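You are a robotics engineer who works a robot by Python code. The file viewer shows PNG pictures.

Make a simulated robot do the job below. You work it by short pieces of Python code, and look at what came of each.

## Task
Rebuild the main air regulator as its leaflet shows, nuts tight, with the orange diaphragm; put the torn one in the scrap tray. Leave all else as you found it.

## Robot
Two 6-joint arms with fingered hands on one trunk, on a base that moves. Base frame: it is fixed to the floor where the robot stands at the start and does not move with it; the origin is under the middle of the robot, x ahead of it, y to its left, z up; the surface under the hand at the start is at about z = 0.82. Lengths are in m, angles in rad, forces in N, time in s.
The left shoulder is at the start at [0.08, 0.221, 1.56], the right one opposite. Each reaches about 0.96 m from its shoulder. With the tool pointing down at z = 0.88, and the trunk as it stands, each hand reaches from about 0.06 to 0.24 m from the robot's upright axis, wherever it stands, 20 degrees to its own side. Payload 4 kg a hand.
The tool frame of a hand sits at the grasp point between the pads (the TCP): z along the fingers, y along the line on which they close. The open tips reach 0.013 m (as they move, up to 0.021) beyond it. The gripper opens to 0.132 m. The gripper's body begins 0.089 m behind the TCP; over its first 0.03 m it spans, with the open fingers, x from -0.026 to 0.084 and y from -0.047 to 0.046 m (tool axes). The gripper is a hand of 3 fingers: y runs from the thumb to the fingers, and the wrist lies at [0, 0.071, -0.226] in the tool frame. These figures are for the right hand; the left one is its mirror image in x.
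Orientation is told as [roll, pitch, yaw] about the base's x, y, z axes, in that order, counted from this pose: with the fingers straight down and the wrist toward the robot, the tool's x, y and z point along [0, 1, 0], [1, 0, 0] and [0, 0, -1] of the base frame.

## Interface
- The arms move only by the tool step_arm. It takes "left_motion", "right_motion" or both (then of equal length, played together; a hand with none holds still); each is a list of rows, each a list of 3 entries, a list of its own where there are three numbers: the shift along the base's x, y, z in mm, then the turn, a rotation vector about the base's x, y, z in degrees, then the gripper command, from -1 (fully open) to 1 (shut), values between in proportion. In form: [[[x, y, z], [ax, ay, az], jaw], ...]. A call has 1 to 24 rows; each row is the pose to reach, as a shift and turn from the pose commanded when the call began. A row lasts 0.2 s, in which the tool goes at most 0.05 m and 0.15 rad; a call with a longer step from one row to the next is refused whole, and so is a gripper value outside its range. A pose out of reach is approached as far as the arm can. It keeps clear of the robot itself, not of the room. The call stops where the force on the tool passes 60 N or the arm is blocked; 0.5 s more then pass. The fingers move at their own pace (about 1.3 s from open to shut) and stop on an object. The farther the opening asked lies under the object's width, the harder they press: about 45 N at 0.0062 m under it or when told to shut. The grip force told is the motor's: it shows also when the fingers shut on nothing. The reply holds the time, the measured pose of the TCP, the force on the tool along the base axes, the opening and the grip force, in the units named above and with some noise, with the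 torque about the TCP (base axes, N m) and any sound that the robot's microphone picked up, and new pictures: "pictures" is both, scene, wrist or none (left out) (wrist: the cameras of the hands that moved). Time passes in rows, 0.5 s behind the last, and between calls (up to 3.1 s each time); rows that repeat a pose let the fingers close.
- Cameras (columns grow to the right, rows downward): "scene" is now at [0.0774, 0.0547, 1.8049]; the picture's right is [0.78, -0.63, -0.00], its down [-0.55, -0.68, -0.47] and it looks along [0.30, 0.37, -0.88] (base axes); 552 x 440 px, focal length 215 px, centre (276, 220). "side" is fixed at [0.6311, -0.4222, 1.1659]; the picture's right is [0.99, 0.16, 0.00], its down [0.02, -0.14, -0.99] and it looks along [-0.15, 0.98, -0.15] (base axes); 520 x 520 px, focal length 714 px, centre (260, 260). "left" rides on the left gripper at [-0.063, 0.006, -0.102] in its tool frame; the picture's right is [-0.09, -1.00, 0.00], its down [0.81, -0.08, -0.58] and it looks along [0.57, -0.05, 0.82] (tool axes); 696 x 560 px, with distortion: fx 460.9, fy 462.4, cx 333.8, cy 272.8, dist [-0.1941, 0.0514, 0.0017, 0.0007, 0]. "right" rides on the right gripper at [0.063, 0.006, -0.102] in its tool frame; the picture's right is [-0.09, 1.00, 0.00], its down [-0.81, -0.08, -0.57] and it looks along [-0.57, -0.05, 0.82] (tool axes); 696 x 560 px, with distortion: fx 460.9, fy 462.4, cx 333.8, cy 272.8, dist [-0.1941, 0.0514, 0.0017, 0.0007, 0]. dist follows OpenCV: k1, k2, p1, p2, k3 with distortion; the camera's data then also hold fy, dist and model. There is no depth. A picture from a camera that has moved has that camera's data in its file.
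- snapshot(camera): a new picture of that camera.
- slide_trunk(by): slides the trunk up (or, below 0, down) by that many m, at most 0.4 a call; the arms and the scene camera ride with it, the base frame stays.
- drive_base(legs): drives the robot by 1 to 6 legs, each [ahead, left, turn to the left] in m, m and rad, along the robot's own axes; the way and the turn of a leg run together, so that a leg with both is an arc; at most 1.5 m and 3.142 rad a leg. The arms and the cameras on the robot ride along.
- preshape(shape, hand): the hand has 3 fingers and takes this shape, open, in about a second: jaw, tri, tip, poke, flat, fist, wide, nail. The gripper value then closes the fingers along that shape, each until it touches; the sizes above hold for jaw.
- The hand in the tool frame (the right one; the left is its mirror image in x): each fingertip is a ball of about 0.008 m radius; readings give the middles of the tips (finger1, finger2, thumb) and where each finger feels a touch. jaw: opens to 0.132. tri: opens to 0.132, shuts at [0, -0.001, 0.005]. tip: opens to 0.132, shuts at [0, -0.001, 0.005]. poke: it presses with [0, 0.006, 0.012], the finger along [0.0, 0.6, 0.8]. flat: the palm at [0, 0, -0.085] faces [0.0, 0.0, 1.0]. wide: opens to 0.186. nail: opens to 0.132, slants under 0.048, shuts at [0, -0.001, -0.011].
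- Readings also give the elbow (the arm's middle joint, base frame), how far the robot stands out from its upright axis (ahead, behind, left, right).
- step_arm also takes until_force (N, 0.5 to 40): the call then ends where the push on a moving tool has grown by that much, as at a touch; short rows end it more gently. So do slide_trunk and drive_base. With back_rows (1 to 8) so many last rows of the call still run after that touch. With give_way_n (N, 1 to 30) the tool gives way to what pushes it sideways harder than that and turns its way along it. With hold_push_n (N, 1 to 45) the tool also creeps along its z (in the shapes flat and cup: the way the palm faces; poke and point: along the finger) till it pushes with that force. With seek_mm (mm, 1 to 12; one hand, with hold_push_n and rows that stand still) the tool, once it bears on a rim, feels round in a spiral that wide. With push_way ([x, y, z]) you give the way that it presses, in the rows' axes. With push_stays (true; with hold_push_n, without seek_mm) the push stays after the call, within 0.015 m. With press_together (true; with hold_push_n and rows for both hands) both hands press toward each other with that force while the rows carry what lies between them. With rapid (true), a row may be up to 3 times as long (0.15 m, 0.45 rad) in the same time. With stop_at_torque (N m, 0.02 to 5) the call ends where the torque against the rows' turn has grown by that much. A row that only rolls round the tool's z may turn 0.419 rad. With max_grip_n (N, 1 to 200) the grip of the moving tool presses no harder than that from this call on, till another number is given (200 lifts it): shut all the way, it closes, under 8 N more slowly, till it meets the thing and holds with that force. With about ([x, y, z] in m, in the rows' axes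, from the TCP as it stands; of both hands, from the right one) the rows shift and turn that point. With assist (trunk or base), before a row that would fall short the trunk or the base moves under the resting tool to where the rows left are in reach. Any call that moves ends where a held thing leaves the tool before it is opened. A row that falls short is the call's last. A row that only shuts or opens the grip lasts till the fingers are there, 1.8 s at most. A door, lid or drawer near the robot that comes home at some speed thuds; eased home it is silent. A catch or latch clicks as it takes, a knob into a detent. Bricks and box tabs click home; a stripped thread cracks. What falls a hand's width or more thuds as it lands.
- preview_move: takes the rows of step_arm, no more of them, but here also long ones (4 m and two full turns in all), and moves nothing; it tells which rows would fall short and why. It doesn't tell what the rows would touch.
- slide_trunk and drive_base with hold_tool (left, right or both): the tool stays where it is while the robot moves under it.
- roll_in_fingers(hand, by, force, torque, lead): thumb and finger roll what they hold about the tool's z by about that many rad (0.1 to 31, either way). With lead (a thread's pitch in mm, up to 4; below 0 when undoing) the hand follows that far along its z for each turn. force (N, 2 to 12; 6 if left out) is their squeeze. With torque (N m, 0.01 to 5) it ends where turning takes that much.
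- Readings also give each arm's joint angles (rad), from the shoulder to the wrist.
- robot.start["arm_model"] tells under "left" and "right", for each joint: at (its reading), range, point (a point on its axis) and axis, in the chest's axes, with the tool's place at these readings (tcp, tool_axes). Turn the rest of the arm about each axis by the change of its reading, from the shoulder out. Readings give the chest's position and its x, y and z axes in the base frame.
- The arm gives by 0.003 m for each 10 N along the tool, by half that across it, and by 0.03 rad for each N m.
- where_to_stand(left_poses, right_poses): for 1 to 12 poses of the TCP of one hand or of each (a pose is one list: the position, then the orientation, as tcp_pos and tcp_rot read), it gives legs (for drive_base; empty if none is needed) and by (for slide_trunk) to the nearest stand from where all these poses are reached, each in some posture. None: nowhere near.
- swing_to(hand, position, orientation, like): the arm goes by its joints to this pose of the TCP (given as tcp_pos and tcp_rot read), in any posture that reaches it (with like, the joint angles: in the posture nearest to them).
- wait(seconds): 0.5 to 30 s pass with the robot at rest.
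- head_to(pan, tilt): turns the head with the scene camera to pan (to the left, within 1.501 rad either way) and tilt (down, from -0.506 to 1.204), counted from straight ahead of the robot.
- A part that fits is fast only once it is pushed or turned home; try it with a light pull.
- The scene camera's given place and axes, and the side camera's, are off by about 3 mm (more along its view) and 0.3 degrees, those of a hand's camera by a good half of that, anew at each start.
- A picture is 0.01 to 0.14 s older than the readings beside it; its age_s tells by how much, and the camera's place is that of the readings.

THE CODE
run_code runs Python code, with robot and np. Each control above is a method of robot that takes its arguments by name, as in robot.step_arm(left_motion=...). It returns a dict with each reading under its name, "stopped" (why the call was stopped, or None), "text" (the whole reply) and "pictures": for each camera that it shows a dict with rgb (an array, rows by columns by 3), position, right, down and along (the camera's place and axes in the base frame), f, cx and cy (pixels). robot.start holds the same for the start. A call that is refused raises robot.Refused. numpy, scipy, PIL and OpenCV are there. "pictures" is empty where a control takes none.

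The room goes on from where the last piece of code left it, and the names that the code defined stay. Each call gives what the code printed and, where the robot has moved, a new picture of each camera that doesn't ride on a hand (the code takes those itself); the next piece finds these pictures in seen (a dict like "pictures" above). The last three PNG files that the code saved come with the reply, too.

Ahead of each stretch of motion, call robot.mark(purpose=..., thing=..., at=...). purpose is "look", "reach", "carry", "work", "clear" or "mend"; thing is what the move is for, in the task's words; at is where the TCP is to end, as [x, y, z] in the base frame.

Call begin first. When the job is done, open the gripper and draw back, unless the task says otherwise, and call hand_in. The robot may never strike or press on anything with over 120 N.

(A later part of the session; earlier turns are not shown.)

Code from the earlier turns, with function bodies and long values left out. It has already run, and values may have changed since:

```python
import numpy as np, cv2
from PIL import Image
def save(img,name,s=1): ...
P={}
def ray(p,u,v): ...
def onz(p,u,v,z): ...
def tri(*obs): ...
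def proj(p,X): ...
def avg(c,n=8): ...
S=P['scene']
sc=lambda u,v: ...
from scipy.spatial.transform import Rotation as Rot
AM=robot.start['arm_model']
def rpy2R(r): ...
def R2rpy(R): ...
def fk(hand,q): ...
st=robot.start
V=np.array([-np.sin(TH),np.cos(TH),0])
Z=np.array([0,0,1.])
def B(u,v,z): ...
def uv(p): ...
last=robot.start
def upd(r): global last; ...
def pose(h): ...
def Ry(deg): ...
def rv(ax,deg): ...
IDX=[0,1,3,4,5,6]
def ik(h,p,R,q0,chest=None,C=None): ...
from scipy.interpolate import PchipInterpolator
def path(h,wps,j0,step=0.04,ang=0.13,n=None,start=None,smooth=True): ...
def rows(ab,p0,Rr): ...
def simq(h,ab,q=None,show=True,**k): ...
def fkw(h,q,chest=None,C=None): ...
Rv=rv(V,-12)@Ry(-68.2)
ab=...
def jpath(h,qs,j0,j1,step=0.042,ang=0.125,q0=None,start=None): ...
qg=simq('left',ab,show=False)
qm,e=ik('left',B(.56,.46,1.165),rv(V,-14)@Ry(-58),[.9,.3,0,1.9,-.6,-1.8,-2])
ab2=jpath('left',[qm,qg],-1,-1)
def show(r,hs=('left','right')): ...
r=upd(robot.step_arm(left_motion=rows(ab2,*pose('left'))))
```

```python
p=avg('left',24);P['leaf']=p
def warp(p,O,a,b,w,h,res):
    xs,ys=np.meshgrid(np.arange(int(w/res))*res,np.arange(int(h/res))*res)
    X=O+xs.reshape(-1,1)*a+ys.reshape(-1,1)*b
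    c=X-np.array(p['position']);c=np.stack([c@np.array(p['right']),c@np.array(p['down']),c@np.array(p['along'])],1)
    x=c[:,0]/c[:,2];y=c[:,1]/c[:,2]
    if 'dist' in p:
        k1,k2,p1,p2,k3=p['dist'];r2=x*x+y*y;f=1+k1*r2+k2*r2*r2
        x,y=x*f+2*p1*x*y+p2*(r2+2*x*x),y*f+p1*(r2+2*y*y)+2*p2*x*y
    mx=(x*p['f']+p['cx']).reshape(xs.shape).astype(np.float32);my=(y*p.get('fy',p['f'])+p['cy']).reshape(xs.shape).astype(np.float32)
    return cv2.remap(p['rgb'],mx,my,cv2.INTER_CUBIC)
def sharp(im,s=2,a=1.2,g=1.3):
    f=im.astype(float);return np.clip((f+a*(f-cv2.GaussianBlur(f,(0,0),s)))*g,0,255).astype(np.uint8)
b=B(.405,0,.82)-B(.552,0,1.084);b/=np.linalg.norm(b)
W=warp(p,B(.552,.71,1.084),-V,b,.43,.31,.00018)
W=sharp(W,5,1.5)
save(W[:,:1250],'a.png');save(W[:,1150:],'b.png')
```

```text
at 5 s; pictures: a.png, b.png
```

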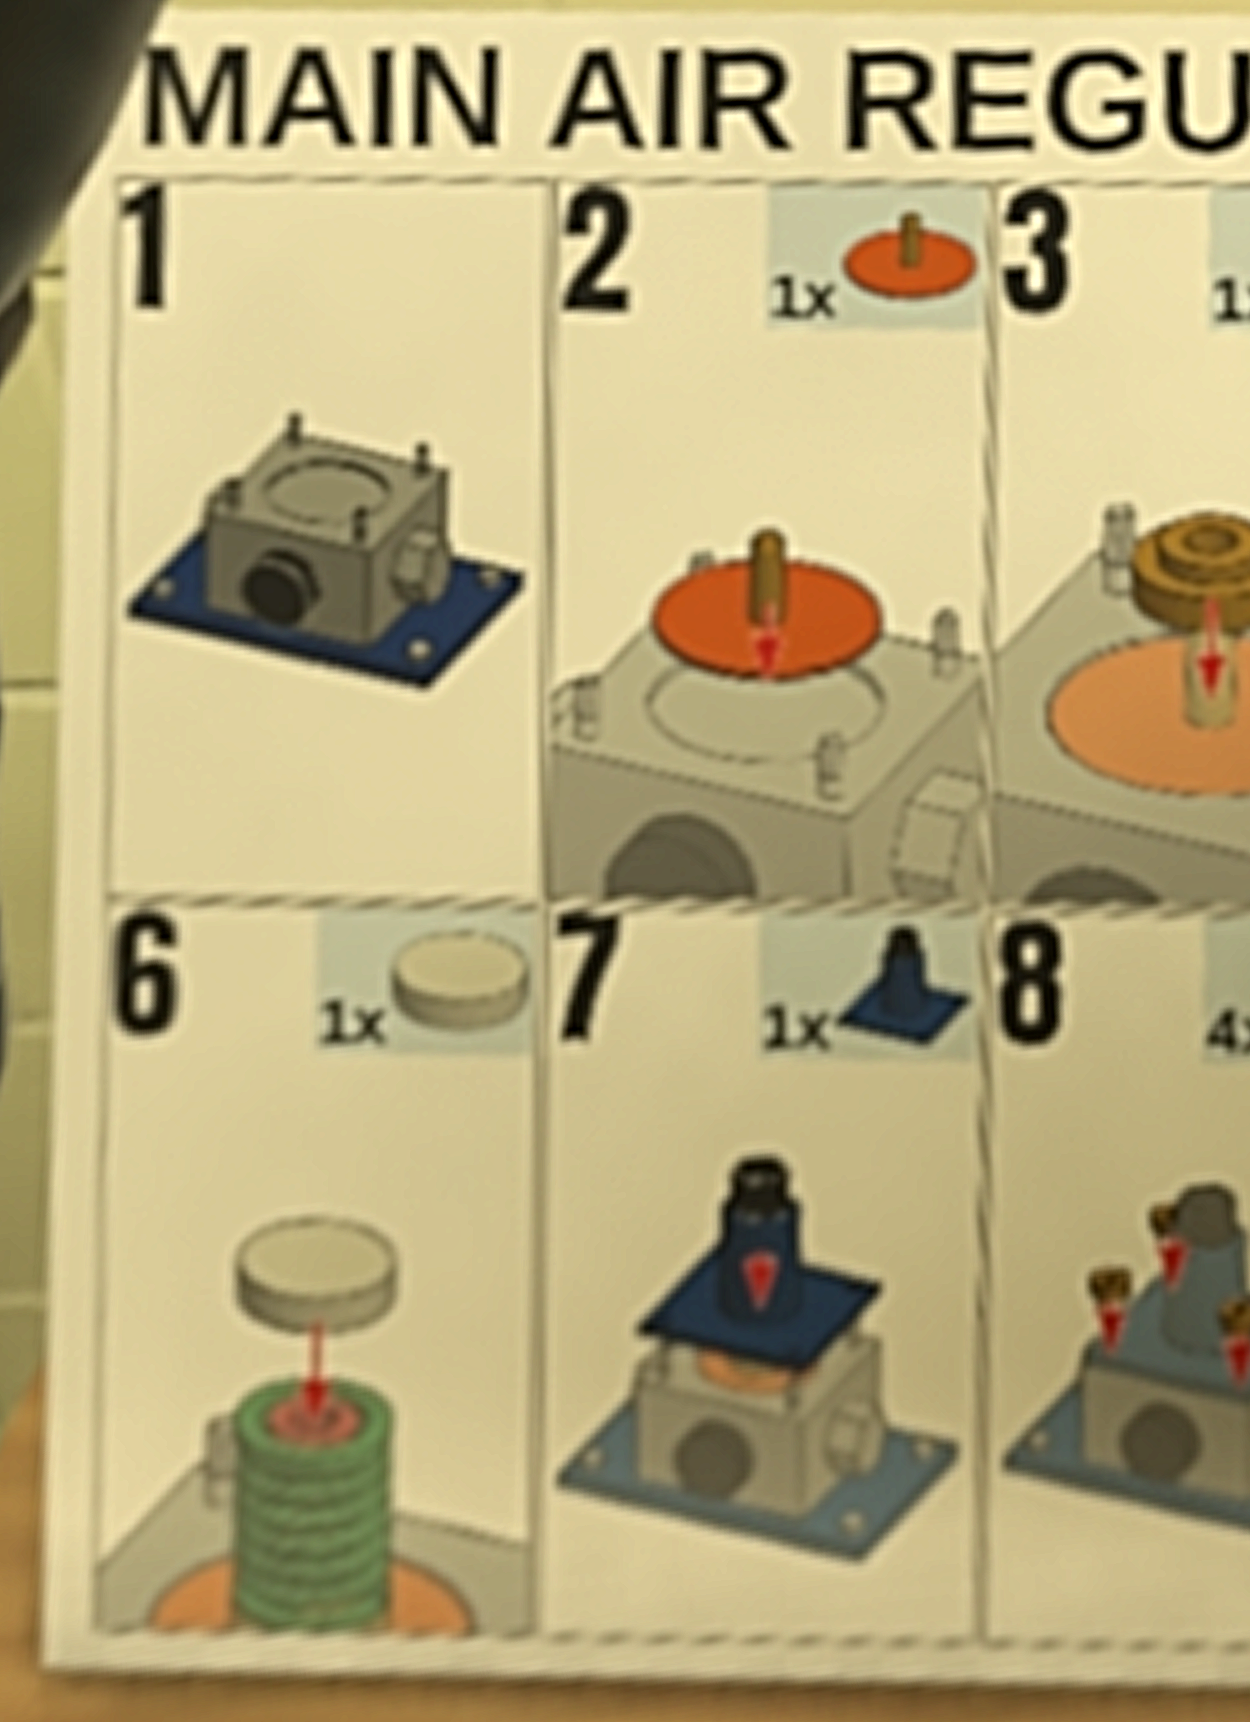

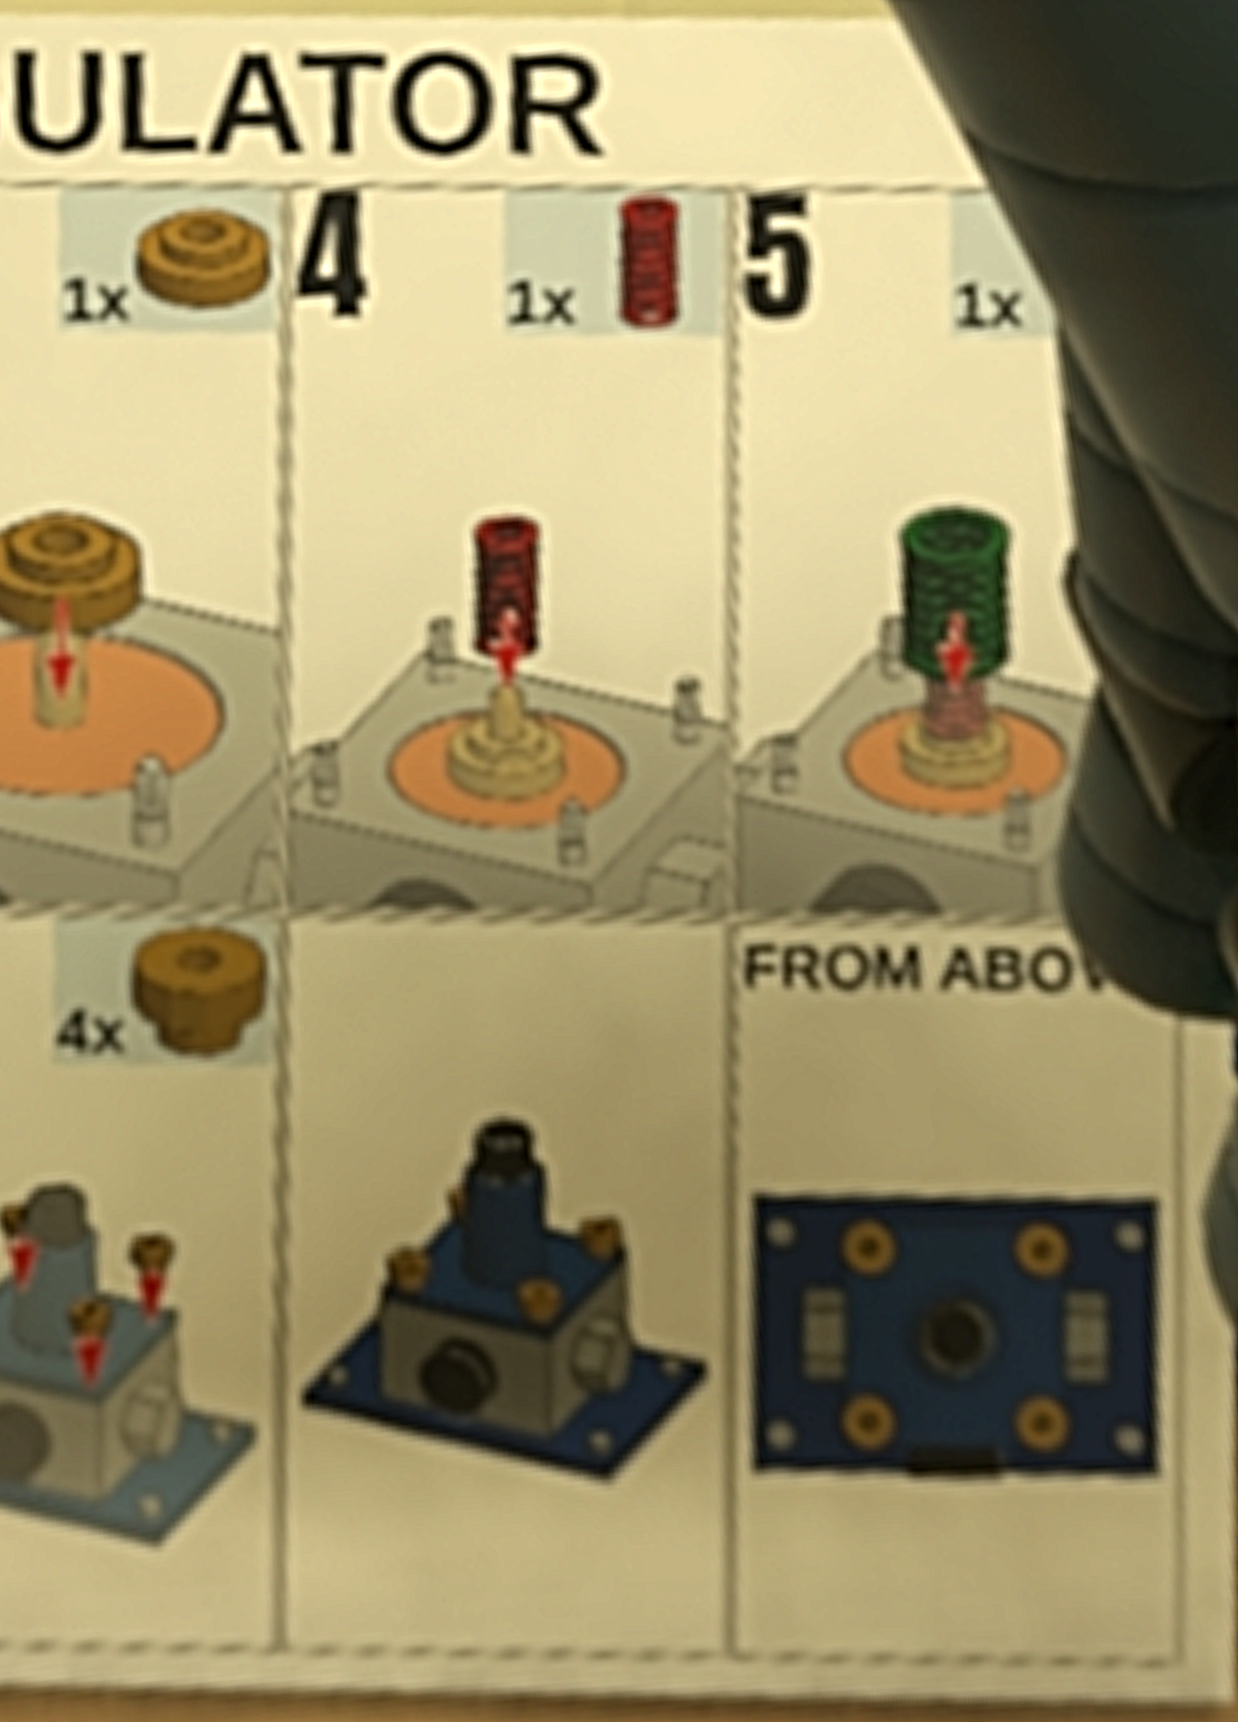

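```python
WR=np.array([0,0.0694,-0.226])
for h in AM:
    q=np.array(AM[h]['at']);p,R,pts=fk(h,q);print(h,R.T@(pts[5]-p))
# ideal model: shoulder at (0.08,+-0.221,zs)
L1,L2=0.377,0.3441
HA=np.array([0,-0.6428,0.766])
def aik(h,p,R,base,zs,flip=False):
    bx,by,hd=base;s=1 if h=='left' else -1
    Rb=rv(Z,np.degrees(hd)) if hd else np.eye(3)
    sh=np.array([bx,by,0])+Rb@np.array([0.08,0.221*s,zs])
    w=p+R@WR;d=Rb.T@(w-sh)
    az=np.arctan2(d[1],d[0]);rr=np.hypot(d[0],d[1]);D=np.hypot(rr,d[2])
    if D>L1+L2-1e-4: return None
    el=np.pi-np.arccos((L1**2+L2**2-D*D)/(2*L1*L2))
    a1=np.arccos((L1**2+D*D-L2**2)/(2*L1*D));pu=np.arctan2(d[2],rr)-a1
    q1=pu+1.4656;q3=el+0.2114
    e=Rb@np.array([np.cos(az),np.sin(az),0]);elbow=sh+L1*(np.cos(pu)*e+np.sin(pu)*Z)
    pf=q1+q3-1.5668;fx=np.cos(pf)*e+np.sin(pf)*Z;fy=np.cross(Z,e);fz=np.cross(fx,fy)
    hx=R@HA
    q5=-np.arccos(np.clip(hx@fx,-1,1));q4=np.arctan2(hx@fy,-(hx@fz))
    ax5=np.cross(hx,fx);ax5/=np.linalg.norm(ax5)
    tx=R[:,0];q6=np.arctan2(np.cross(ax5,tx)@hx,ax5@tx)
    return np.array([az*s,q1,q3,q4,q5,q6]),elbow,w,sh
for h in AM:
    print(aik(h,*pose(h),(0,0,0),1.561)[0],np.array(last[h+'_joint angles'])[IDX])
print(aik('left',np.array(st['left_tcp_pos']),rpy2R(st['left_tcp_rot']),(0,0,0),1.561)[0],np.array(st['left_joint angles'])[IDX])
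```

```text
left [-0.      0.0708 -0.2256]
right [ 0.      0.0707 -0.2256]
[ 1.6672 -0.2127  2.3965  0.0299 -1.4692 -0.3528] [ 1.674 -0.216  2.407 -0.024 -1.471 -2.793]
Traceback (most recent call last):
  File "code9", line 26, in <module>
    print(aik(h,*pose(h),(0,0,0),1.561)[0],np.array(last[h+'_joint angles'])[IDX])
          ~~~~~~~~~~~~~~~~~~~~~~~~~~~~~^^^
TypeError: 'NoneType' object is not subscriptable
at 5 s; pictures: none, as the robot has not moved
```

```python
WR=np.array([0,0.0707,-0.2256])
def wrap(a): return (a+np.pi)%(2*np.pi)-np.pi
_aik=aik
def aik2(h,p,R,base,zs):
    r=_aik(h,p,R,base,zs)
    if r is None: return None
    q=r[0];s=1 if h=='left' else -1
    q[3]=-q[3]*s;q[5]=wrap((np.pi-q[5]))*s
    return r
for h in AM:
    for y in (-130,-70,100):
        p=B(.45,.15 if h=='left' else -.1,1.0);a=aik2(h,p,Ry(y),(0,0,0),1.561)
        if a is None: continue
        q0=np.zeros(7);q0[IDX]=a[0];print(h,y,a[0],ik(h,p,Ry(y),q0))
```

```text
left -130 [ 0.1312 -0.3856  2.1408 -0.4764 -1.2427 -2.3651] (array([ 0.1391, -0.3741,  0.    ,  2.1334, -0.4716, -1.2409, -2.3731]), np.float64(8.903077812253467e-14))
left -70 [ 0.0618 -0.1979  1.9913 -0.7182 -1.9279 -1.4992] (array([ 0.0685, -0.187 ,  0.    ,  1.9827, -0.7174, -1.9238, -1.5042]), np.float64(1.6043117265913625e-13))
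left 100 [ 0.5214 -0.1863  1.9808  0.7145 -1.9669  1.4528] (array([ 0.524 , -0.1736,  0.    ,  1.9701,  0.7144, -1.9682,  1.4507]), np.float64(4.4999917507989107e-13))
right -130 [-0.6317  0.071   1.7102  0.1723 -1.1074  2.8779] (array([-0.6318,  0.0834,  0.    ,  1.6981,  0.1726, -1.1058,  2.8775]), np.float64(9.676331691439797e-13))
right -70 [-0.5206  0.2097  1.5344  0.6862 -1.5979  1.8154] (array([-0.5214,  0.2225,  0.    ,  1.5204,  0.6859, -1.595 ,  1.8139]), np.float64(4.203214828995561e-12))
right 100 [-0.7884  0.3637  1.3159 -0.6308 -2.0423 -1.1473] (array([-0.7846,  0.3674,  0.    ,  1.3054, -0.6266, -2.0071, -1.1499]), np.float64(0.035167297746450915))
at 5 s; pictures: none, as the robot has not moved
```

```python
def Rb_(y): return Ry(y+21.8)
def ok(h,p,R,base,zs):
    a=aik2(h,p,R,base,zs)
    if a is None: return False
    q=a[0]
    return abs(q[0])<1.8 and -1.1<q[1] and 0.35<q[2]<2.5 and q[4]>-1.96 and abs(q[5])<2.92 and abs(q[3])<2.8
def yr(h,p,base,zs):
    ys=np.arange(-270,90,5);f=[ok(h,p,Rb_(y),base,zs) for y in ys];out=[];s=None
    for y,k in zip(ys,f):
        if k and s is None: s=y
        if not k and s is not None: out.append((int(s),int(y-5)));s=None
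    if s is not None: out.append((int(s),90))
    return out
T=dict(FL=(.425,.192,.93),FR=(.425,.096,.93),BL=(.521,.192,.93),BR=(.521,.096,.93),Chi=(.473,.144,1.06),Clo=(.473,.144,.91),park=(.5,-.05,.83),new=(.676,.299,.84),tray=(.72,.567,.87))
for bu,bv,hd,zs in [(0,0,-21.8,1.43),(0,0,-21.8,1.33),(0,0.05,0,1.43),(0,0.144,0,1.43),(0,0.144,0,1.5),(0,.25,0,1.43)]:
    base=(*B(bu,bv,0)[:2],np.radians(hd+21.8));print('stand',bu,bv,hd,zs)
    for k,t in T.items(): print('  ',k,'L',yr('left',B(*t),base,zs),'R',yr('right',B(*t),base,zs))
```

```text
stand 0 0 -21.8 1.43
   FL L [(-255, -190), (-165, -95)] R [(-270, -150), (-120, 5), (85, 90)]
   FR L [(-270, -210), (-185, -115), (85, 90)] R [(-245, -155), (-130, -40)]
   BL L [(-260, -190), (-165, -95)] R [(-215, -155), (-130, -70)]
   BR L [(-270, -205), (-180, -110), (85, 90)] R [(-270, -160), (-135, -25)]
   Chi L [(-235, -220), (-150, -135)] R [(-230, -160), (-125, -55)]
   Clo L [(-270, -200), (-175, -100)] R [(-265, -155), (-130, -20)]
   park L [(-270, -225), (-200, -105), (40, 90)] R [(-270, -170), (-150, 90)]
   new L [(-270, -180), (-155, -35), (60, 90)] R []
   tray L [(-185, -155), (-135, -105)] R []
stand 0 0 -21.8 1.33
   FL L [] R [(-230, -150), (-120, -40)]
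   FR L [(-255, -250), (-140, -140)] R [(-225, -160), (-125, -60)]
   BL L [(-240, -195), (-160, -115)] R [(-240, -155), (-125, -40)]
   BR L [(-255, -210), (-175, -130)] R [(-245, -165), (-135, -50)]
   Chi L [] R [(-210, -160), (-125, -70)]
   Clo L [(-250, -200), (-170, -120)] R [(-240, -155), (-125, -45)]
   park L [(-270, -225), (-200, -125), (60, 90)] R [(-260, -175), (-145, -60)]
   new L [(-265, -180), (-155, -70)] R []
   tray L [(-225, -160), (-135, -65)] R []
stand 0 0.05 0 1.43
   FL L [(-270, -205), (-180, -110), (85, 90)] R [(-230, -145), (-120, -40)]
   FR L [(-270, -220), (-195, -120), (70, 90)] R [(-230, -155), (-130, -55)]
   BL L [(-270, -205), (-175, -100), (80, 90)] R [(-250, -155), (-125, -30)]
   BR L [(-270, -215), (-190, -110), (65, 90)] R [(-245, -160), (-135, -50)]
   Chi L [(-255, -215), (-180, -140)] R [(-210, -160), (-125, -70)]
   Clo L [(-270, -210), (-185, -105), (70, 90)] R [(-240, -155), (-130, -40)]
   park L [(-270, -230), (-205, -80), (5, 90)] R [(-270, -175), (-150, -55), (85, 90)]
   new L [(-270, -190), (-165, -75), (80, 90)] R []
   tray L [(-165, -165), (-145, -145)] R []
stand 0 0.144 0 1.43
   FL L [(-270, -220), (-195, -120), (70, 90)] R [(-230, -155), (-130, -55)]
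   FR L [(-270, -230), (-205, -130), (55, 90)] R [(-240, -165), (-140, -70)]
   BL L [(-270, -215), (-190, -110), (65, 90)] R [(-245, -160), (-135, -50)]
   BR L [(-270, -225), (-200, -115), (50, 90)] R [(-250, -170), (-145, -65)]
   Chi L [(-270, -225), (-190, -145)] R [(-215, -170), (-135, -90)]
   Clo L [(-270, -225), (-195, -115), (55, 90)] R [(-245, -165), (-135, -55)]
   park L [(-270, -235), (-215, -120), (30, 90)] R [(-270, -190), (-165, -65), (75, 90)]
   new L [(-270, -195), (-175, -85), (70, 90)] R []
   tray L [(-220, -175), (-150, -105)] R []
stand 0 0.144 0 1.5
   FL L [(-270, -220), (-195, -105), (55, 90)] R [(-245, -155), (-130, -40)]
   FR L [(-270, -230), (-205, -115), (40, 90)] R [(-255, -165), (-140, -55)]
   BL L [(-270, -215), (-190, -95), (50, 90)] R [(-265, -160), (-135, -35)]
   BR L [(-270, -225), (-200, -95), (35, 90)] R [(-265, -170), (-145, -50)]
   Chi L [(-270, -225), (-195, -130), (75, 90)] R [(-230, -165), (-135, -75)]
   Clo L [(-270, -220), (-200, -100), (40, 90)] R [(-260, -160), (-140, -40)]
   park L [(-270, -235), (-215, -160), (70, 90)] R [(-270, -185), (-165, -40), (50, 90)]
   new L [(-250, -195), (-175, -125)] R []
   tray L [] R []
stand 0 0.25 0 1.43
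   FL L [(-270, -235), (-205, -130), (50, 90)] R [(-240, -170), (-140, -70)]
   FR L [(-270, -240), (-215, -130), (35, 90)] R [(-250, -180), (-155, -85)]
   BL L [(-270, -225), (-200, -115), (50, 90)] R [(-250, -175), (-145, -70)]
   BR L [(-270, -235), (-205, -110), (30, 90)] R [(-260, -185), (-160, -80)]
   Chi L [(-270, -235), (-205, -150), (70, 90)] R [(-220, -180), (-145, -105)]
   Clo L [(-270, -235), (-205, -120), (40, 90)] R [(-255, -175), (-150, -75)]
   park L [(-265, -240), (-220, -195)] R [(-270, -200), (-180, -80), (60, 90)]
   new L [(-270, -205), (-185, -110), (80, 90)] R [(-210, -165), (-145, -100)]
   tray L [(-250, -185), (-160, -95)] R []
at 5 s; pictures: none, as the robot has not moved
```

```python
LP=np.array([B(u,v,z) for v in np.linspace(.288,.71,30) for u,z in zip(np.linspace(.405,.552,12),np.linspace(.82,1.084,12))])
def segd(P_,a,b):
    t=np.clip((P_-a)@(b-a)/((b-a)@(b-a)),0,1);return np.linalg.norm(P_-(a+t[:,None]*(b-a)),axis=1).min()
def marg(h,t,y,base,zs,R=None):
    a=aik2(h,B(*t),Rb_(y) if R is None else R,base,zs)
    if a is None: return -1,None
    q=a[0];return min(q[4]+2.007,3.0-abs(q[5]),2.566-q[2],(q[2]-.3)*.7),a
def best(h,t,ys,base,zs): return max((marg(h,t,y,base,zs)[0],y) for y in ys)
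res=[]
for bv in (-.05,0,.05,.1,.144):
  for hd in (-21.8,-15,-10,-5,0):
    for zs in (1.36,1.39,1.42,1.45,1.48,1.51):
        base=(*B(0,bv,0)[:2],np.radians(hd+21.8))
        m=[best('right',T['FL'],[-115,-120,-125],base,zs),best('right',T['BR'],[-115,-120,-125],base,zs),best('right',T['BL'],[-65,-60,-55],base,zs),best('right',T['FR'],[-65,-60,-55],base,zs),best('right',(.425,.096,.98),[-65,-70],base,zs),
           best('right',T['Chi'],[-100],base,zs),best('right',T['Clo'],[-100],base,zs),best('right',(.6,-.05,.83),[-100],base,zs)]
        res.append((min(x[0] for x in m),bv,hd,zs,[round(x[0],2) for x in m]))
res.sort(reverse=True)
for x in res[:12]: print(x)
print([x for x in res if x[1]==0 and x[2]==-21.8])
for bv,hd in [(0,-21.8),(0.05,-15),(0.05,-10),(.1,-10),(.1,-15),(.144,-15)]:
    base=(*B(0,bv,0)[:2],np.radians(hd+21.8));o=[]
    for zs in (1.33,1.36,1.39,1.42,1.45,1.48):
        for y in range(-150,-40,10):
            m,a=marg('left',(.72,.55,.875),y,base,zs)
            if m>0.03: o.append((round(segd(LP,a[1],a[2]),3),zs,y,round(m,2)))
    print(bv,hd,sorted(o,reverse=True)[:4])
```

```text
(np.float64(0.2902467142588459), 0.05, -5, 1.51, [np.float64(0.31), np.float64(0.62), np.float64(0.43), np.float64(0.37), np.float64(0.31), np.float64(0.47), np.float64(0.75), np.float64(0.29)])
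(np.float64(0.2854411004924007), 0.05, 0, 1.51, [np.float64(0.29), np.float64(0.6), np.float64(0.52), np.float64(0.36), np.float64(0.3), np.float64(0.46), np.float64(0.77), np.float64(0.39)])
(np.float64(0.2508622558240319), 0.05, -10, 1.48, [np.float64(0.31), np.float64(0.6), np.float64(0.42), np.float64(0.31), np.float64(0.25), np.float64(0.42), np.float64(0.76), np.float64(0.31)])
(np.float64(0.24542680106865689), 0, -10, 1.48, [np.float64(0.25), np.float64(0.53), np.float64(0.25), np.float64(0.38), np.float64(0.33), np.float64(0.49), np.float64(0.68), np.float64(0.26)])
(np.float64(0.24458825265565376), 0.05, -5, 1.48, [np.float64(0.29), np.float64(0.58), np.float64(0.49), np.float64(0.3), np.float64(0.24), np.float64(0.4), np.float64(0.75), np.float64(0.42)])
(np.float64(0.2384264123266786), 0.05, 0, 1.48, [np.float64(0.26), np.float64(0.56), np.float64(0.47), np.float64(0.29), np.float64(0.24), np.float64(0.39), np.float64(0.73), np.float64(0.5)])
(np.float64(0.2381033527775296), 0, -5, 1.51, [np.float64(0.24), np.float64(0.54), np.float64(0.26), np.float64(0.44), np.float64(0.38), np.float64(0.53), np.float64(0.67), np.float64(0.24)])
(np.float64(0.23180198179771594), 0.1, -5, 1.51, [np.float64(0.4), np.float64(0.7), np.float64(0.47), np.float64(0.29), np.float64(0.23), np.float64(0.41), np.float64(0.77), np.float64(0.31)])
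(np.float64(0.22590198864981814), 0.1, 0, 1.51, [np.float64(0.38), np.float64(0.69), np.float64(0.45), np.float64(0.28), np.float64(0.23), np.float64(0.4), np.float64(0.76), np.float64(0.41)])
(np.float64(0.22289755034841008), 0, -10, 1.45, [np.float64(0.22), np.float64(0.49), np.float64(0.35), np.float64(0.32), np.float64(0.26), np.float64(0.42), np.float64(0.67), np.float64(0.39)])
(np.float64(0.21773228826370283), 0, -15, 1.45, [np.float64(0.25), np.float64(0.52), np.float64(0.22), np.float64(0.33), np.float64(0.27), np.float64(0.44), np.float64(0.68), np.float64(0.27)])
(np.float64(0.21481576441354644), 0, -5, 1.48, [np.float64(0.21), np.float64(0.51), np.float64(0.37), np.float64(0.38), np.float64(0.32), np.float64(0.47), np.float64(0.69), np.float64(0.38)])
[(np.float64(0.16761679940713736), 0, -21.8, 1.39, [np.float64(0.25), np.float64(0.49), np.float64(0.22), np.float64(0.22), np.float64(0.17), np.float64(0.35), np.float64(0.66), np.float64(0.33)]), (np.float64(0.11291906738830804), 0, -21.8, 1.36, [np.float64(0.23), np.float64(0.46), np.float64(0.3), np.float64(0.16), np.float64(0.11), np.float64(0.3), np.float64(0.6), np.float64(0.42)]), (np.float64(0.09277716624189777), 0, -21.8, 1.42, [np.float64(0.28), np.float64(0.53), np.float64(0.09), np.float64(0.28), np.float64(0.22), np.float64(0.41), np.float64(0.65), np.float64(0.21)]), (-1, 0, -21.8, 1.51, [np.float64(0.36), np.float64(0.5), -1, np.float64(0.47), np.float64(0.41), np.float64(0.6), np.float64(0.44), -1]), (-1, 0, -21.8, 1.48, [np.float64(0.33), np.float64(0.56), -1, np.float64(0.4), np.float64(0.35), np.float64(0.53), np.float64(0.53), -1]), (-1, 0, -21.8, 1.45, [np.float64(0.3), np.float64(0.56), -1, np.float64(0.34), np.float64(0.28), np.float64(0.47), np.float64(0.59), -1])]
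0 -21.8 [(np.float64(0.077), 1.42, -90, np.float64(0.11)), (np.float64(0.076), 1.48, -130, np.float64(0.07)), (np.float64(0.071), 1.45, -110, np.float64(0.15)), (np.float64(0.069), 1.48, -140, np.float64(0.08))]
0.05 -15 [(np.float64(0.085), 1.48, -110, np.float64(0.04)), (np.float64(0.084), 1.42, -80, np.float64(0.06)), (np.float64(0.076), 1.39, -70, np.float64(0.1)), (np.float64(0.073), 1.45, -100, np.float64(0.16))]
0.05 -10 [(np.float64(0.08), 1.42, -90, np.float64(0.06)), (np.float64(0.072), 1.39, -80, np.float64(0.1)), (np.float64(0.071), 1.48, -130, np.float64(0.1)), (np.float64(0.07), 1.45, -110, np.float64(0.14))]
0.1 -10 [(np.float64(0.086), 1.45, -90, np.float64(0.06)), (np.float64(0.076), 1.48, -110, np.float64(0.12)), (np.float64(0.076), 1.42, -80, np.float64(0.12)), (np.float64(0.068), 1.39, -70, np.float64(0.14))]
0.1 -15 [(np.float64(0.089), 1.45, -80, np.float64(0.08)), (np.float64(0.079), 1.48, -100, np.float64(0.15)), (np.float64(0.079), 1.42, -70, np.float64(0.13)), (np.float64(0.07), 1.39, -60, np.float64(0.15))]
0.144 -15 [(np.float64(0.094), 1.45, -70, np.float64(0.07)), (np.float64(0.082), 1.48, -90, np.float64(0.16)), (np.float64(0.082), 1.42, -60, np.float64(0.13)), (np.float64(0.072), 1.45, -80, np.float64(0.21))]
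at 5 s; pictures: none, as the robot has not moved
```

```python
print('floor corner',uv(onz(P['left'],555/1.5,505/1.5,0)),'bench foot',uv(onz(S,343,335,0.03)),uv(onz(S,370,340,0.03)))
hd=np.radians(14.8);tgt=B(0,.08,0)
pr=rv(Z,14.8)@pose('right')[0]+tgt-[0,0,.08]
robot.mark(purpose='reach',thing='nuts of the main air regulator',at=pr.tolist())
# an arc leg: way along the robot's own axes
leg=rv(Z,-7.4)@tgt
r=upd(robot.drive_base(legs=[[float(leg[0]),float(leg[1]),float(hd)]]));show(r);print(r['robot x, y, heading'])
if r['stopped'] is None:
    r=upd(robot.slide_trunk(by=-0.08));show(r)
    r=upd(robot.head_to(pan=0.2,tilt=1.0));print(r['text'])
```

```text
floor corner [0.9284 1.518  0.    ] bench foot [ 0.3335 -0.398   0.03  ] [ 0.3985 -0.5789  0.03  ]
t 7.0 stopped: None
left uvz [0.1415 0.6245 1.1335] rpy [ 11.8  -0.2 -53.3] F [0.7, -1.1, -0.2] T [-0.02, -0.03, -0.01] gap 0.1316 gf 0.0 q [1.674, -0.216, 0.0, 2.409, -0.024, -1.473, -2.793]
right uvz [0.6404 0.0881 1.136 ] rpy [-0.1  0.1 14.7] F [-0.3, -0.1, 0.5] T [0.01, -0.03, 0.0] gap 0.1319 gf 0.2 q [-0.457, 1.203, 0.0, 0.19, 0.321, -2.018, 0.504]
[-0.0316, 0.0758, 0.255]
t 8.4 stopped: None
left uvz [0.1407 0.6277 1.0545] rpy [ 11.8  -0.2 -53.3] F [0.2, -0.7, -0.4] T [0.0, 0.01, 0.0] gap 0.1316 gf 0.1 q [1.676, -0.215, 0.0, 2.412, -0.024, -1.477, -2.794]
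right uvz [0.6392 0.0896 1.0566] rpy [-0.1  0.3 14.7] F [0.9, 0.5, -0.4] T [0.0, -0.01, 0.05] gap 0.1319 gf 0.0 q [-0.457, 1.204, 0.0, 0.19, 0.319, -2.021, 0.504]
time_s: 9.9
left_tcp_pos: [-0.1023, 0.6354, 1.0532]
left_tcp_rot: [0.206, -0.005, -0.93]
left_contact_force: [-0.5, 0.4, 0.5]
left_torque: [0.0, 0.0, 0.0]
left_finger_gap: 0.1316
left_finger_force: 0.1
left_shape: jaw
left_fingertips: [[-0.0119, 0.0742, 0.0059], [0.0115, 0.0745, 0.0054], [0.0002, -0.0751, 0.0041]]
left_joint angles: [1.676, -0.216, 0.0, 2.41, -0.024, -1.475, -2.794]
left_elbow: [0.0077, 0.2686, 1.1045]
right_tcp_pos: [0.5607, 0.3205, 1.0555]
right_tcp_rot: [-0.002, 0.003, 0.256]
right_contact_force: [-0.5, 0.2, 0.0]
right_torque: [0.01, -0.03, -0.01]
right_finger_gap: 0.1319
right_finger_force: 0.0
right_shape: jaw
right_fingertips: [[0.0119, 0.0745, 0.0047], [-0.0117, 0.0747, 0.0047], [-0.0012, -0.0747, 0.0042]]
right_joint angles: [-0.457, 1.201, 0.0, 0.195, 0.319, -2.019, 0.504]
right_elbow: [0.3788, 0.1207, 1.3806]
trunk travel left (down, up): [-0.733, 0.107]
robot x, y, heading: [-0.0316, 0.0759, 0.257]
stands out: [0.77, 0.29, 0.644, 0.315]
chest position: [-0.0273, 0.0776, 1.4797]
chest axes: [[0.967, 0.2548, -0.0022], [-0.2548, 0.967, -0.0013], [0.0018, 0.0018, 1.0]]
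head pan, tilt: [0.202, 1.002]
at 10 s; pictures: scene, side
```

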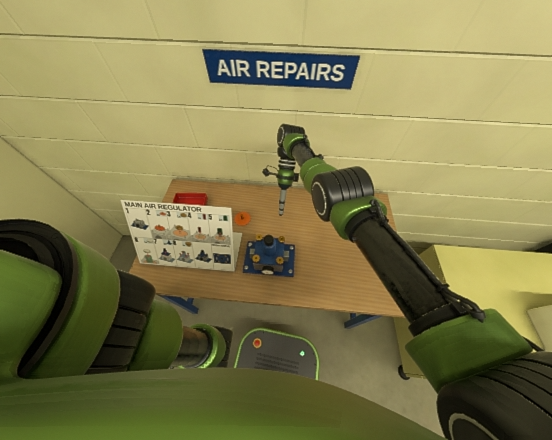

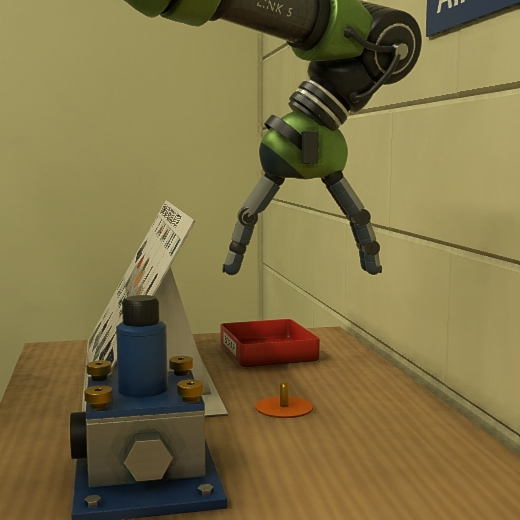

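```python
robot.mark(purpose='reach',thing='back-left nut',at=B(.521,.192,.975).tolist())
r=upd(robot.preshape(shape='tip',hand='right'));show(r,['right']);print(r['right_fingertips'])
def J(o): return float(np.clip(1-o/0.066,-1,1))
D=avg('side',10);S2=avg('scene',10)
def crop(p,u0,v0,u1,v1,s,name,pts=(),g=1.0):
    im=cv2.resize(np.clip(p['rgb'][v0:v1,u0:u1]*g,0,255).astype(np.uint8),None,fx=s,fy=s,interpolation=cv2.INTER_CUBIC)
    for X in pts:
        for a in proj(p,X): cv2.circle(im,(int(round((a[0]-u0+.5)*s-.5)),int(round((a[1]-v0+.5)*s-.5))),2,(0,255,255),-1)
    if name: Image.fromarray(im).save(name)
    return im
crop(D,70,285,220,435,8,'d.png',g=1.4)
crop(S2,230,200,310,285,12,'s.png')
```

```text
t 10.8 stopped: None
right uvz [0.6396 0.0893 1.0555] rpy [-0.1  0.2 14.7] F [-0.4, 0.2, 1.0] T [-0.01, 0.02, 0.0] gap 0.1319 gf 0.1 q [-0.457, 1.201, 0.0, 0.195, 0.319, -2.019, 0.504]
[[0.0119, 0.0745, 0.0047], [-0.0117, 0.0747, 0.0047], [-0.0012, -0.0747, 0.0042]]
at 11 s; pictures: scene, side, d.png, s.png
```

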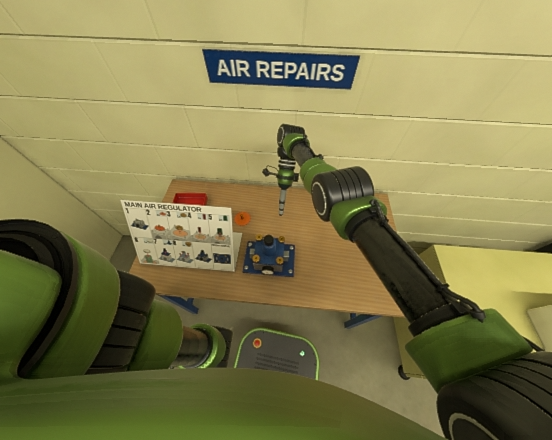

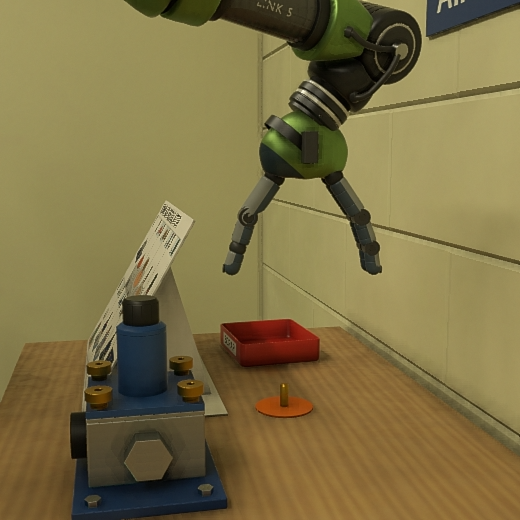

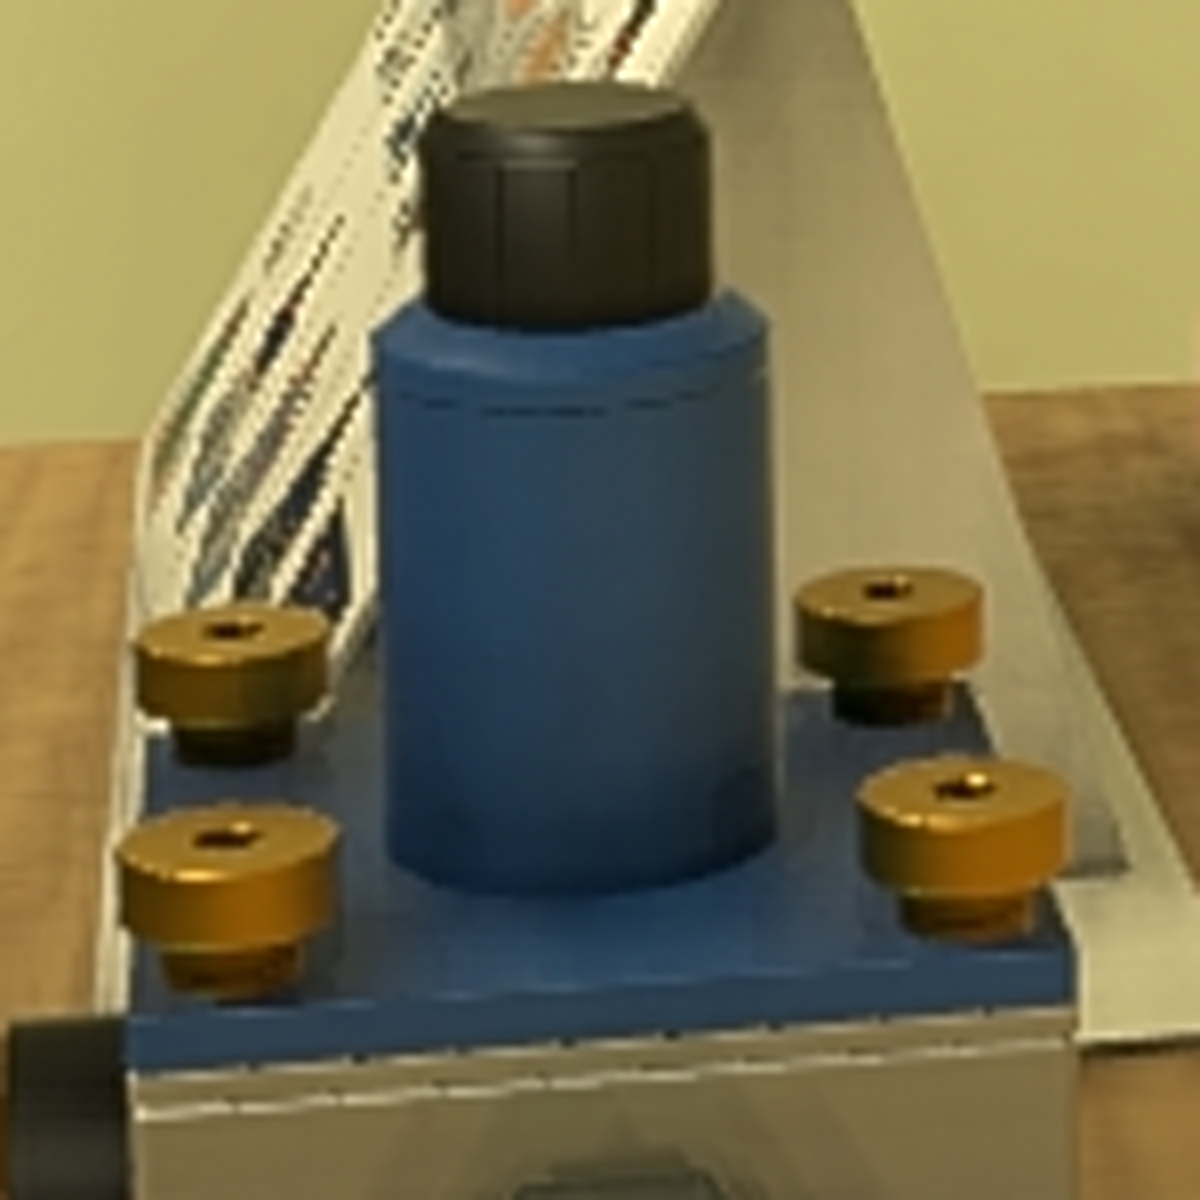

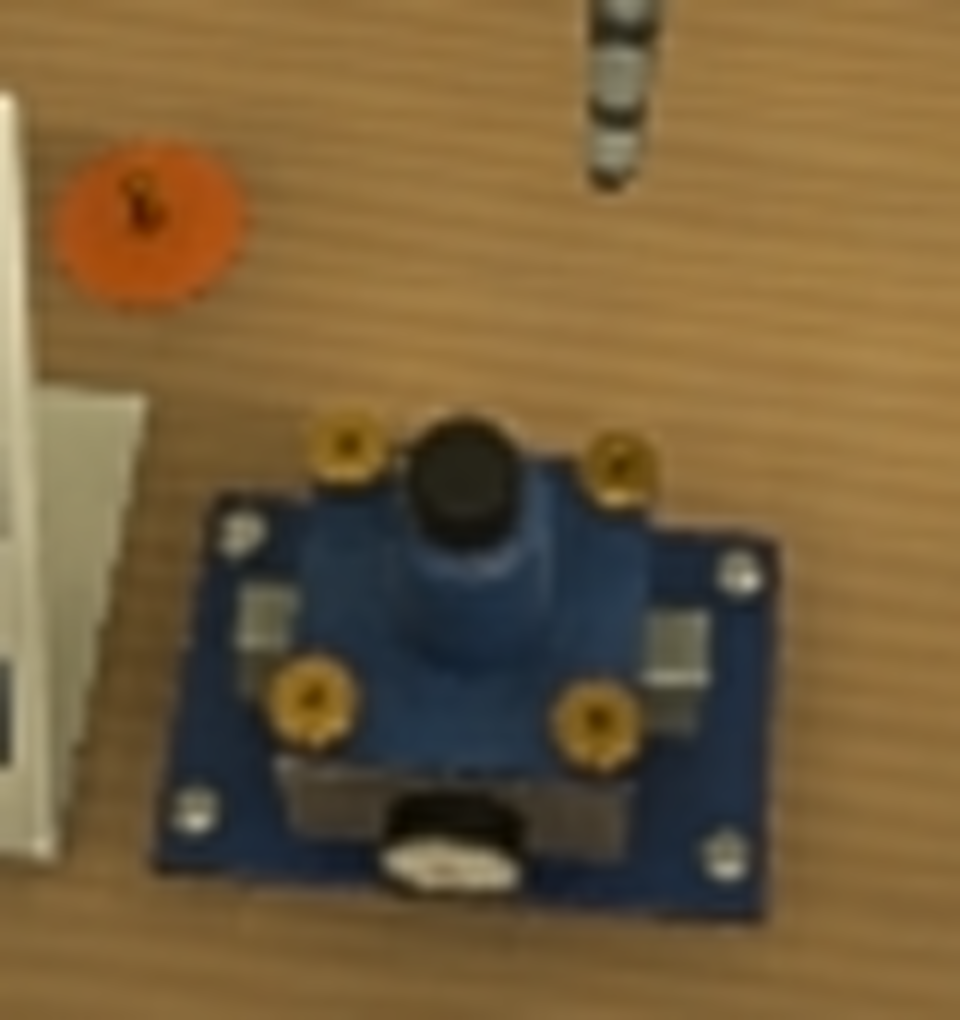

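```python
def cp(p,u0,v0,s): return lambda u,v:(p,u0+(u+.5)/s-.5,v0+(v+.5)/s-.5)
d=cp(D,70,285,8);s=cp(S2,230,200,12)
N0={}
for k,a,b in [('FL',(231,631),(312,697)),('FR',(228,838),(598,720)),('BL',(888,591),(347,443)),('BR',(964,789),(619,465)),('knob',(566,105),(463,470))]:
    X,e=tri(d(*a),s(*b));N0[k]=X;print(k,uv(X),e)
def go(h,ab,start=None,**k):
    st_=start if start is not None else pose(h)
    assert len(ab)<=24,len(ab)
    return upd(robot.step_arm(**{h+'_motion':rows(ab,*st_)},**k))
def prev(h,ab):
    t=robot.preview_move(**{h+'_motion':rows(ab,*pose(h))})['text'].split('\n')[0];print(len(ab),t);return t.startswith('every')
q=np.array(last['right_joint angles'])
def ikq(h,p,R):
    x,y,hd=last['robot x, y, heading'];a=aik2(h,p,R,(x,y,hd),last['chest position'][2]);q0=np.zeros(7);q0[IDX]=a[0];return ik(h,p,R,q0)[0]
qg=ikq('right',B(.521,.192,.985),Rb_(-57));qm=ikq('right',B(.57,.165,1.035),rv(V,-3)@Rb_(-42));print(qm,qg)
ab=jpath('right',[qm,qg],-1,J(.05));ab=[(p,R,J(.05)) for p,R,j in ab]
simq('right',ab);prev('right',ab)
```

```text
FL [0.4266 0.1909 0.9289] [1.5, 1.5]
FR [0.4259 0.0961 0.9293] [1.6, 1.6]
BL [0.5214 0.191  0.9289] [1.8, 1.8]
BR [0.5203 0.0955 0.9292] [1.7, 1.7]
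knob [0.4723 0.1428 1.0129] [0.4, 0.4]
[-0.5675  0.7321  0.      1.0532  0.6705 -1.9543  1.3708] [-0.6286  0.5859  0.      1.1573  0.7097 -1.749   1.6302]
0 [0.648 0.098 1.061] [-0.46  1.2   0.21  0.35 -1.98  0.55] 0.019
1 [0.659 0.115 1.07 ] [-0.47  1.22  0.21  0.41 -1.9   0.64] 0.001
2 [0.657 0.132 1.075] [-0.49  1.05  0.56  0.49 -1.98  0.83] 0.0
3 [0.641 0.148 1.071] [-0.51  0.95  0.76  0.57 -1.98  1.  ] 0.0
4 [0.612 0.159 1.058] [-0.54  0.85  0.91  0.62 -1.97  1.18] 0.0
5 [0.578 0.165 1.039] [-0.56  0.76  1.02  0.66 -1.95  1.34] 0.0
6 [0.55  0.173 1.017] [-0.59  0.68  1.09  0.69 -1.9   1.47] 0.0
7 [0.531 0.186 0.996] [-0.62  0.62  1.14  0.7  -1.8   1.58] 0.0
8 [0.521 0.192 0.985] [-0.63  0.59  1.16  0.71 -1.75  1.63] 0.0
9 right hand would fall short: row 3, 4, 5, 6, 7 (row 3: joint 5 at its end (1 is at the shoulder); short by 0.017 m and 0.122 rad; another posture of the arm reaches the last pose; with assist the robot looks for a place from which the rows are in reach)
at 11 s; pictures: scene, side
```

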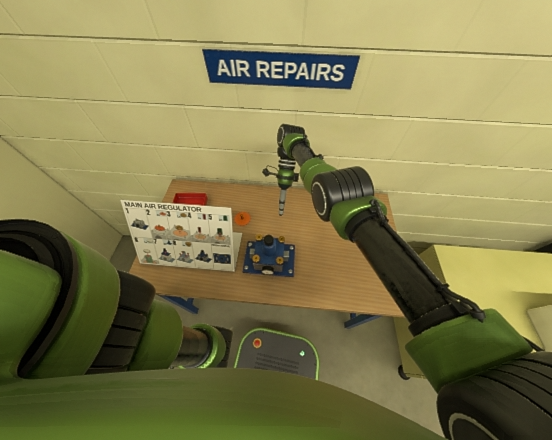

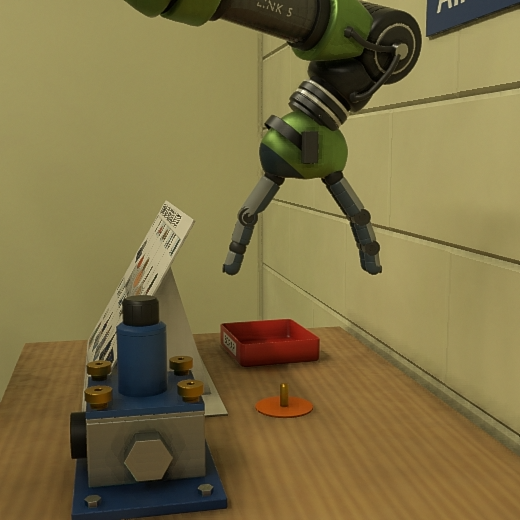

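```python
qm=np.array([-.56,.76,0,.95,.62,-1.84,1.25]);print(uv(fkw('right',qm)[0]))
ab=jpath('right',[qm,qg],-1,J(.05));ab=[(p,R,J(.05)) for p,R,j in ab]
simq('right',ab)
if prev('right',ab):
    r=go('right',ab);show(r,['right']);print(r['right_fingertips'])
    H=avg('right',6);save(H['rgb'],'r.png',2)
```

```text
[0.5983 0.1691 1.0155]
0 [0.646 0.098 1.053] [-0.46  1.19  0.21  0.35 -1.96  0.55] 0.019
1 [0.653 0.116 1.047] [-0.48  1.18  0.21  0.4  -1.87  0.64] 0.003
2 [0.651 0.132 1.041] [-0.5   1.03  0.51  0.47 -1.91  0.8 ] 0.0
3 [0.64  0.147 1.033] [-0.52  0.93  0.68  0.52 -1.89  0.95] 0.0
4 [0.621 0.16  1.024] [-0.54  0.84  0.82  0.58 -1.86  1.11] 0.0
5 [0.597 0.171 1.014] [-0.56  0.76  0.94  0.62 -1.83  1.26] 0.0
6 [0.568 0.18  1.002] [-0.59  0.68  1.04  0.66 -1.8   1.41] 0.0
7 [0.537 0.189 0.991] [-0.62  0.62  1.12  0.7  -1.77  1.56] 0.0
8 [0.521 0.192 0.985] [-0.63  0.59  1.16  0.71 -1.75  1.63] 0.0
9 every row is in reach
t 13.8 stopped: None
right uvz [0.5202 0.1922 0.9872] rpy [ -0.1  -0.2 -34.9] F [0.3, -0.4, -1.0] T [-0.01, 0.02, 0.02] gap 0.0494 gf 0.1 q [-0.63, 0.569, 0.0, 1.203, 0.71, -1.772, 1.642]
   right joints allow a turn about the tool's z of : [1.396, -0.524]
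[[0.0118, 0.0318, 0.0053], [-0.0129, 0.0314, 0.0047], [0.0, -0.0337, 0.0037]]
at 14 s; pictures: scene, side, r.png
```

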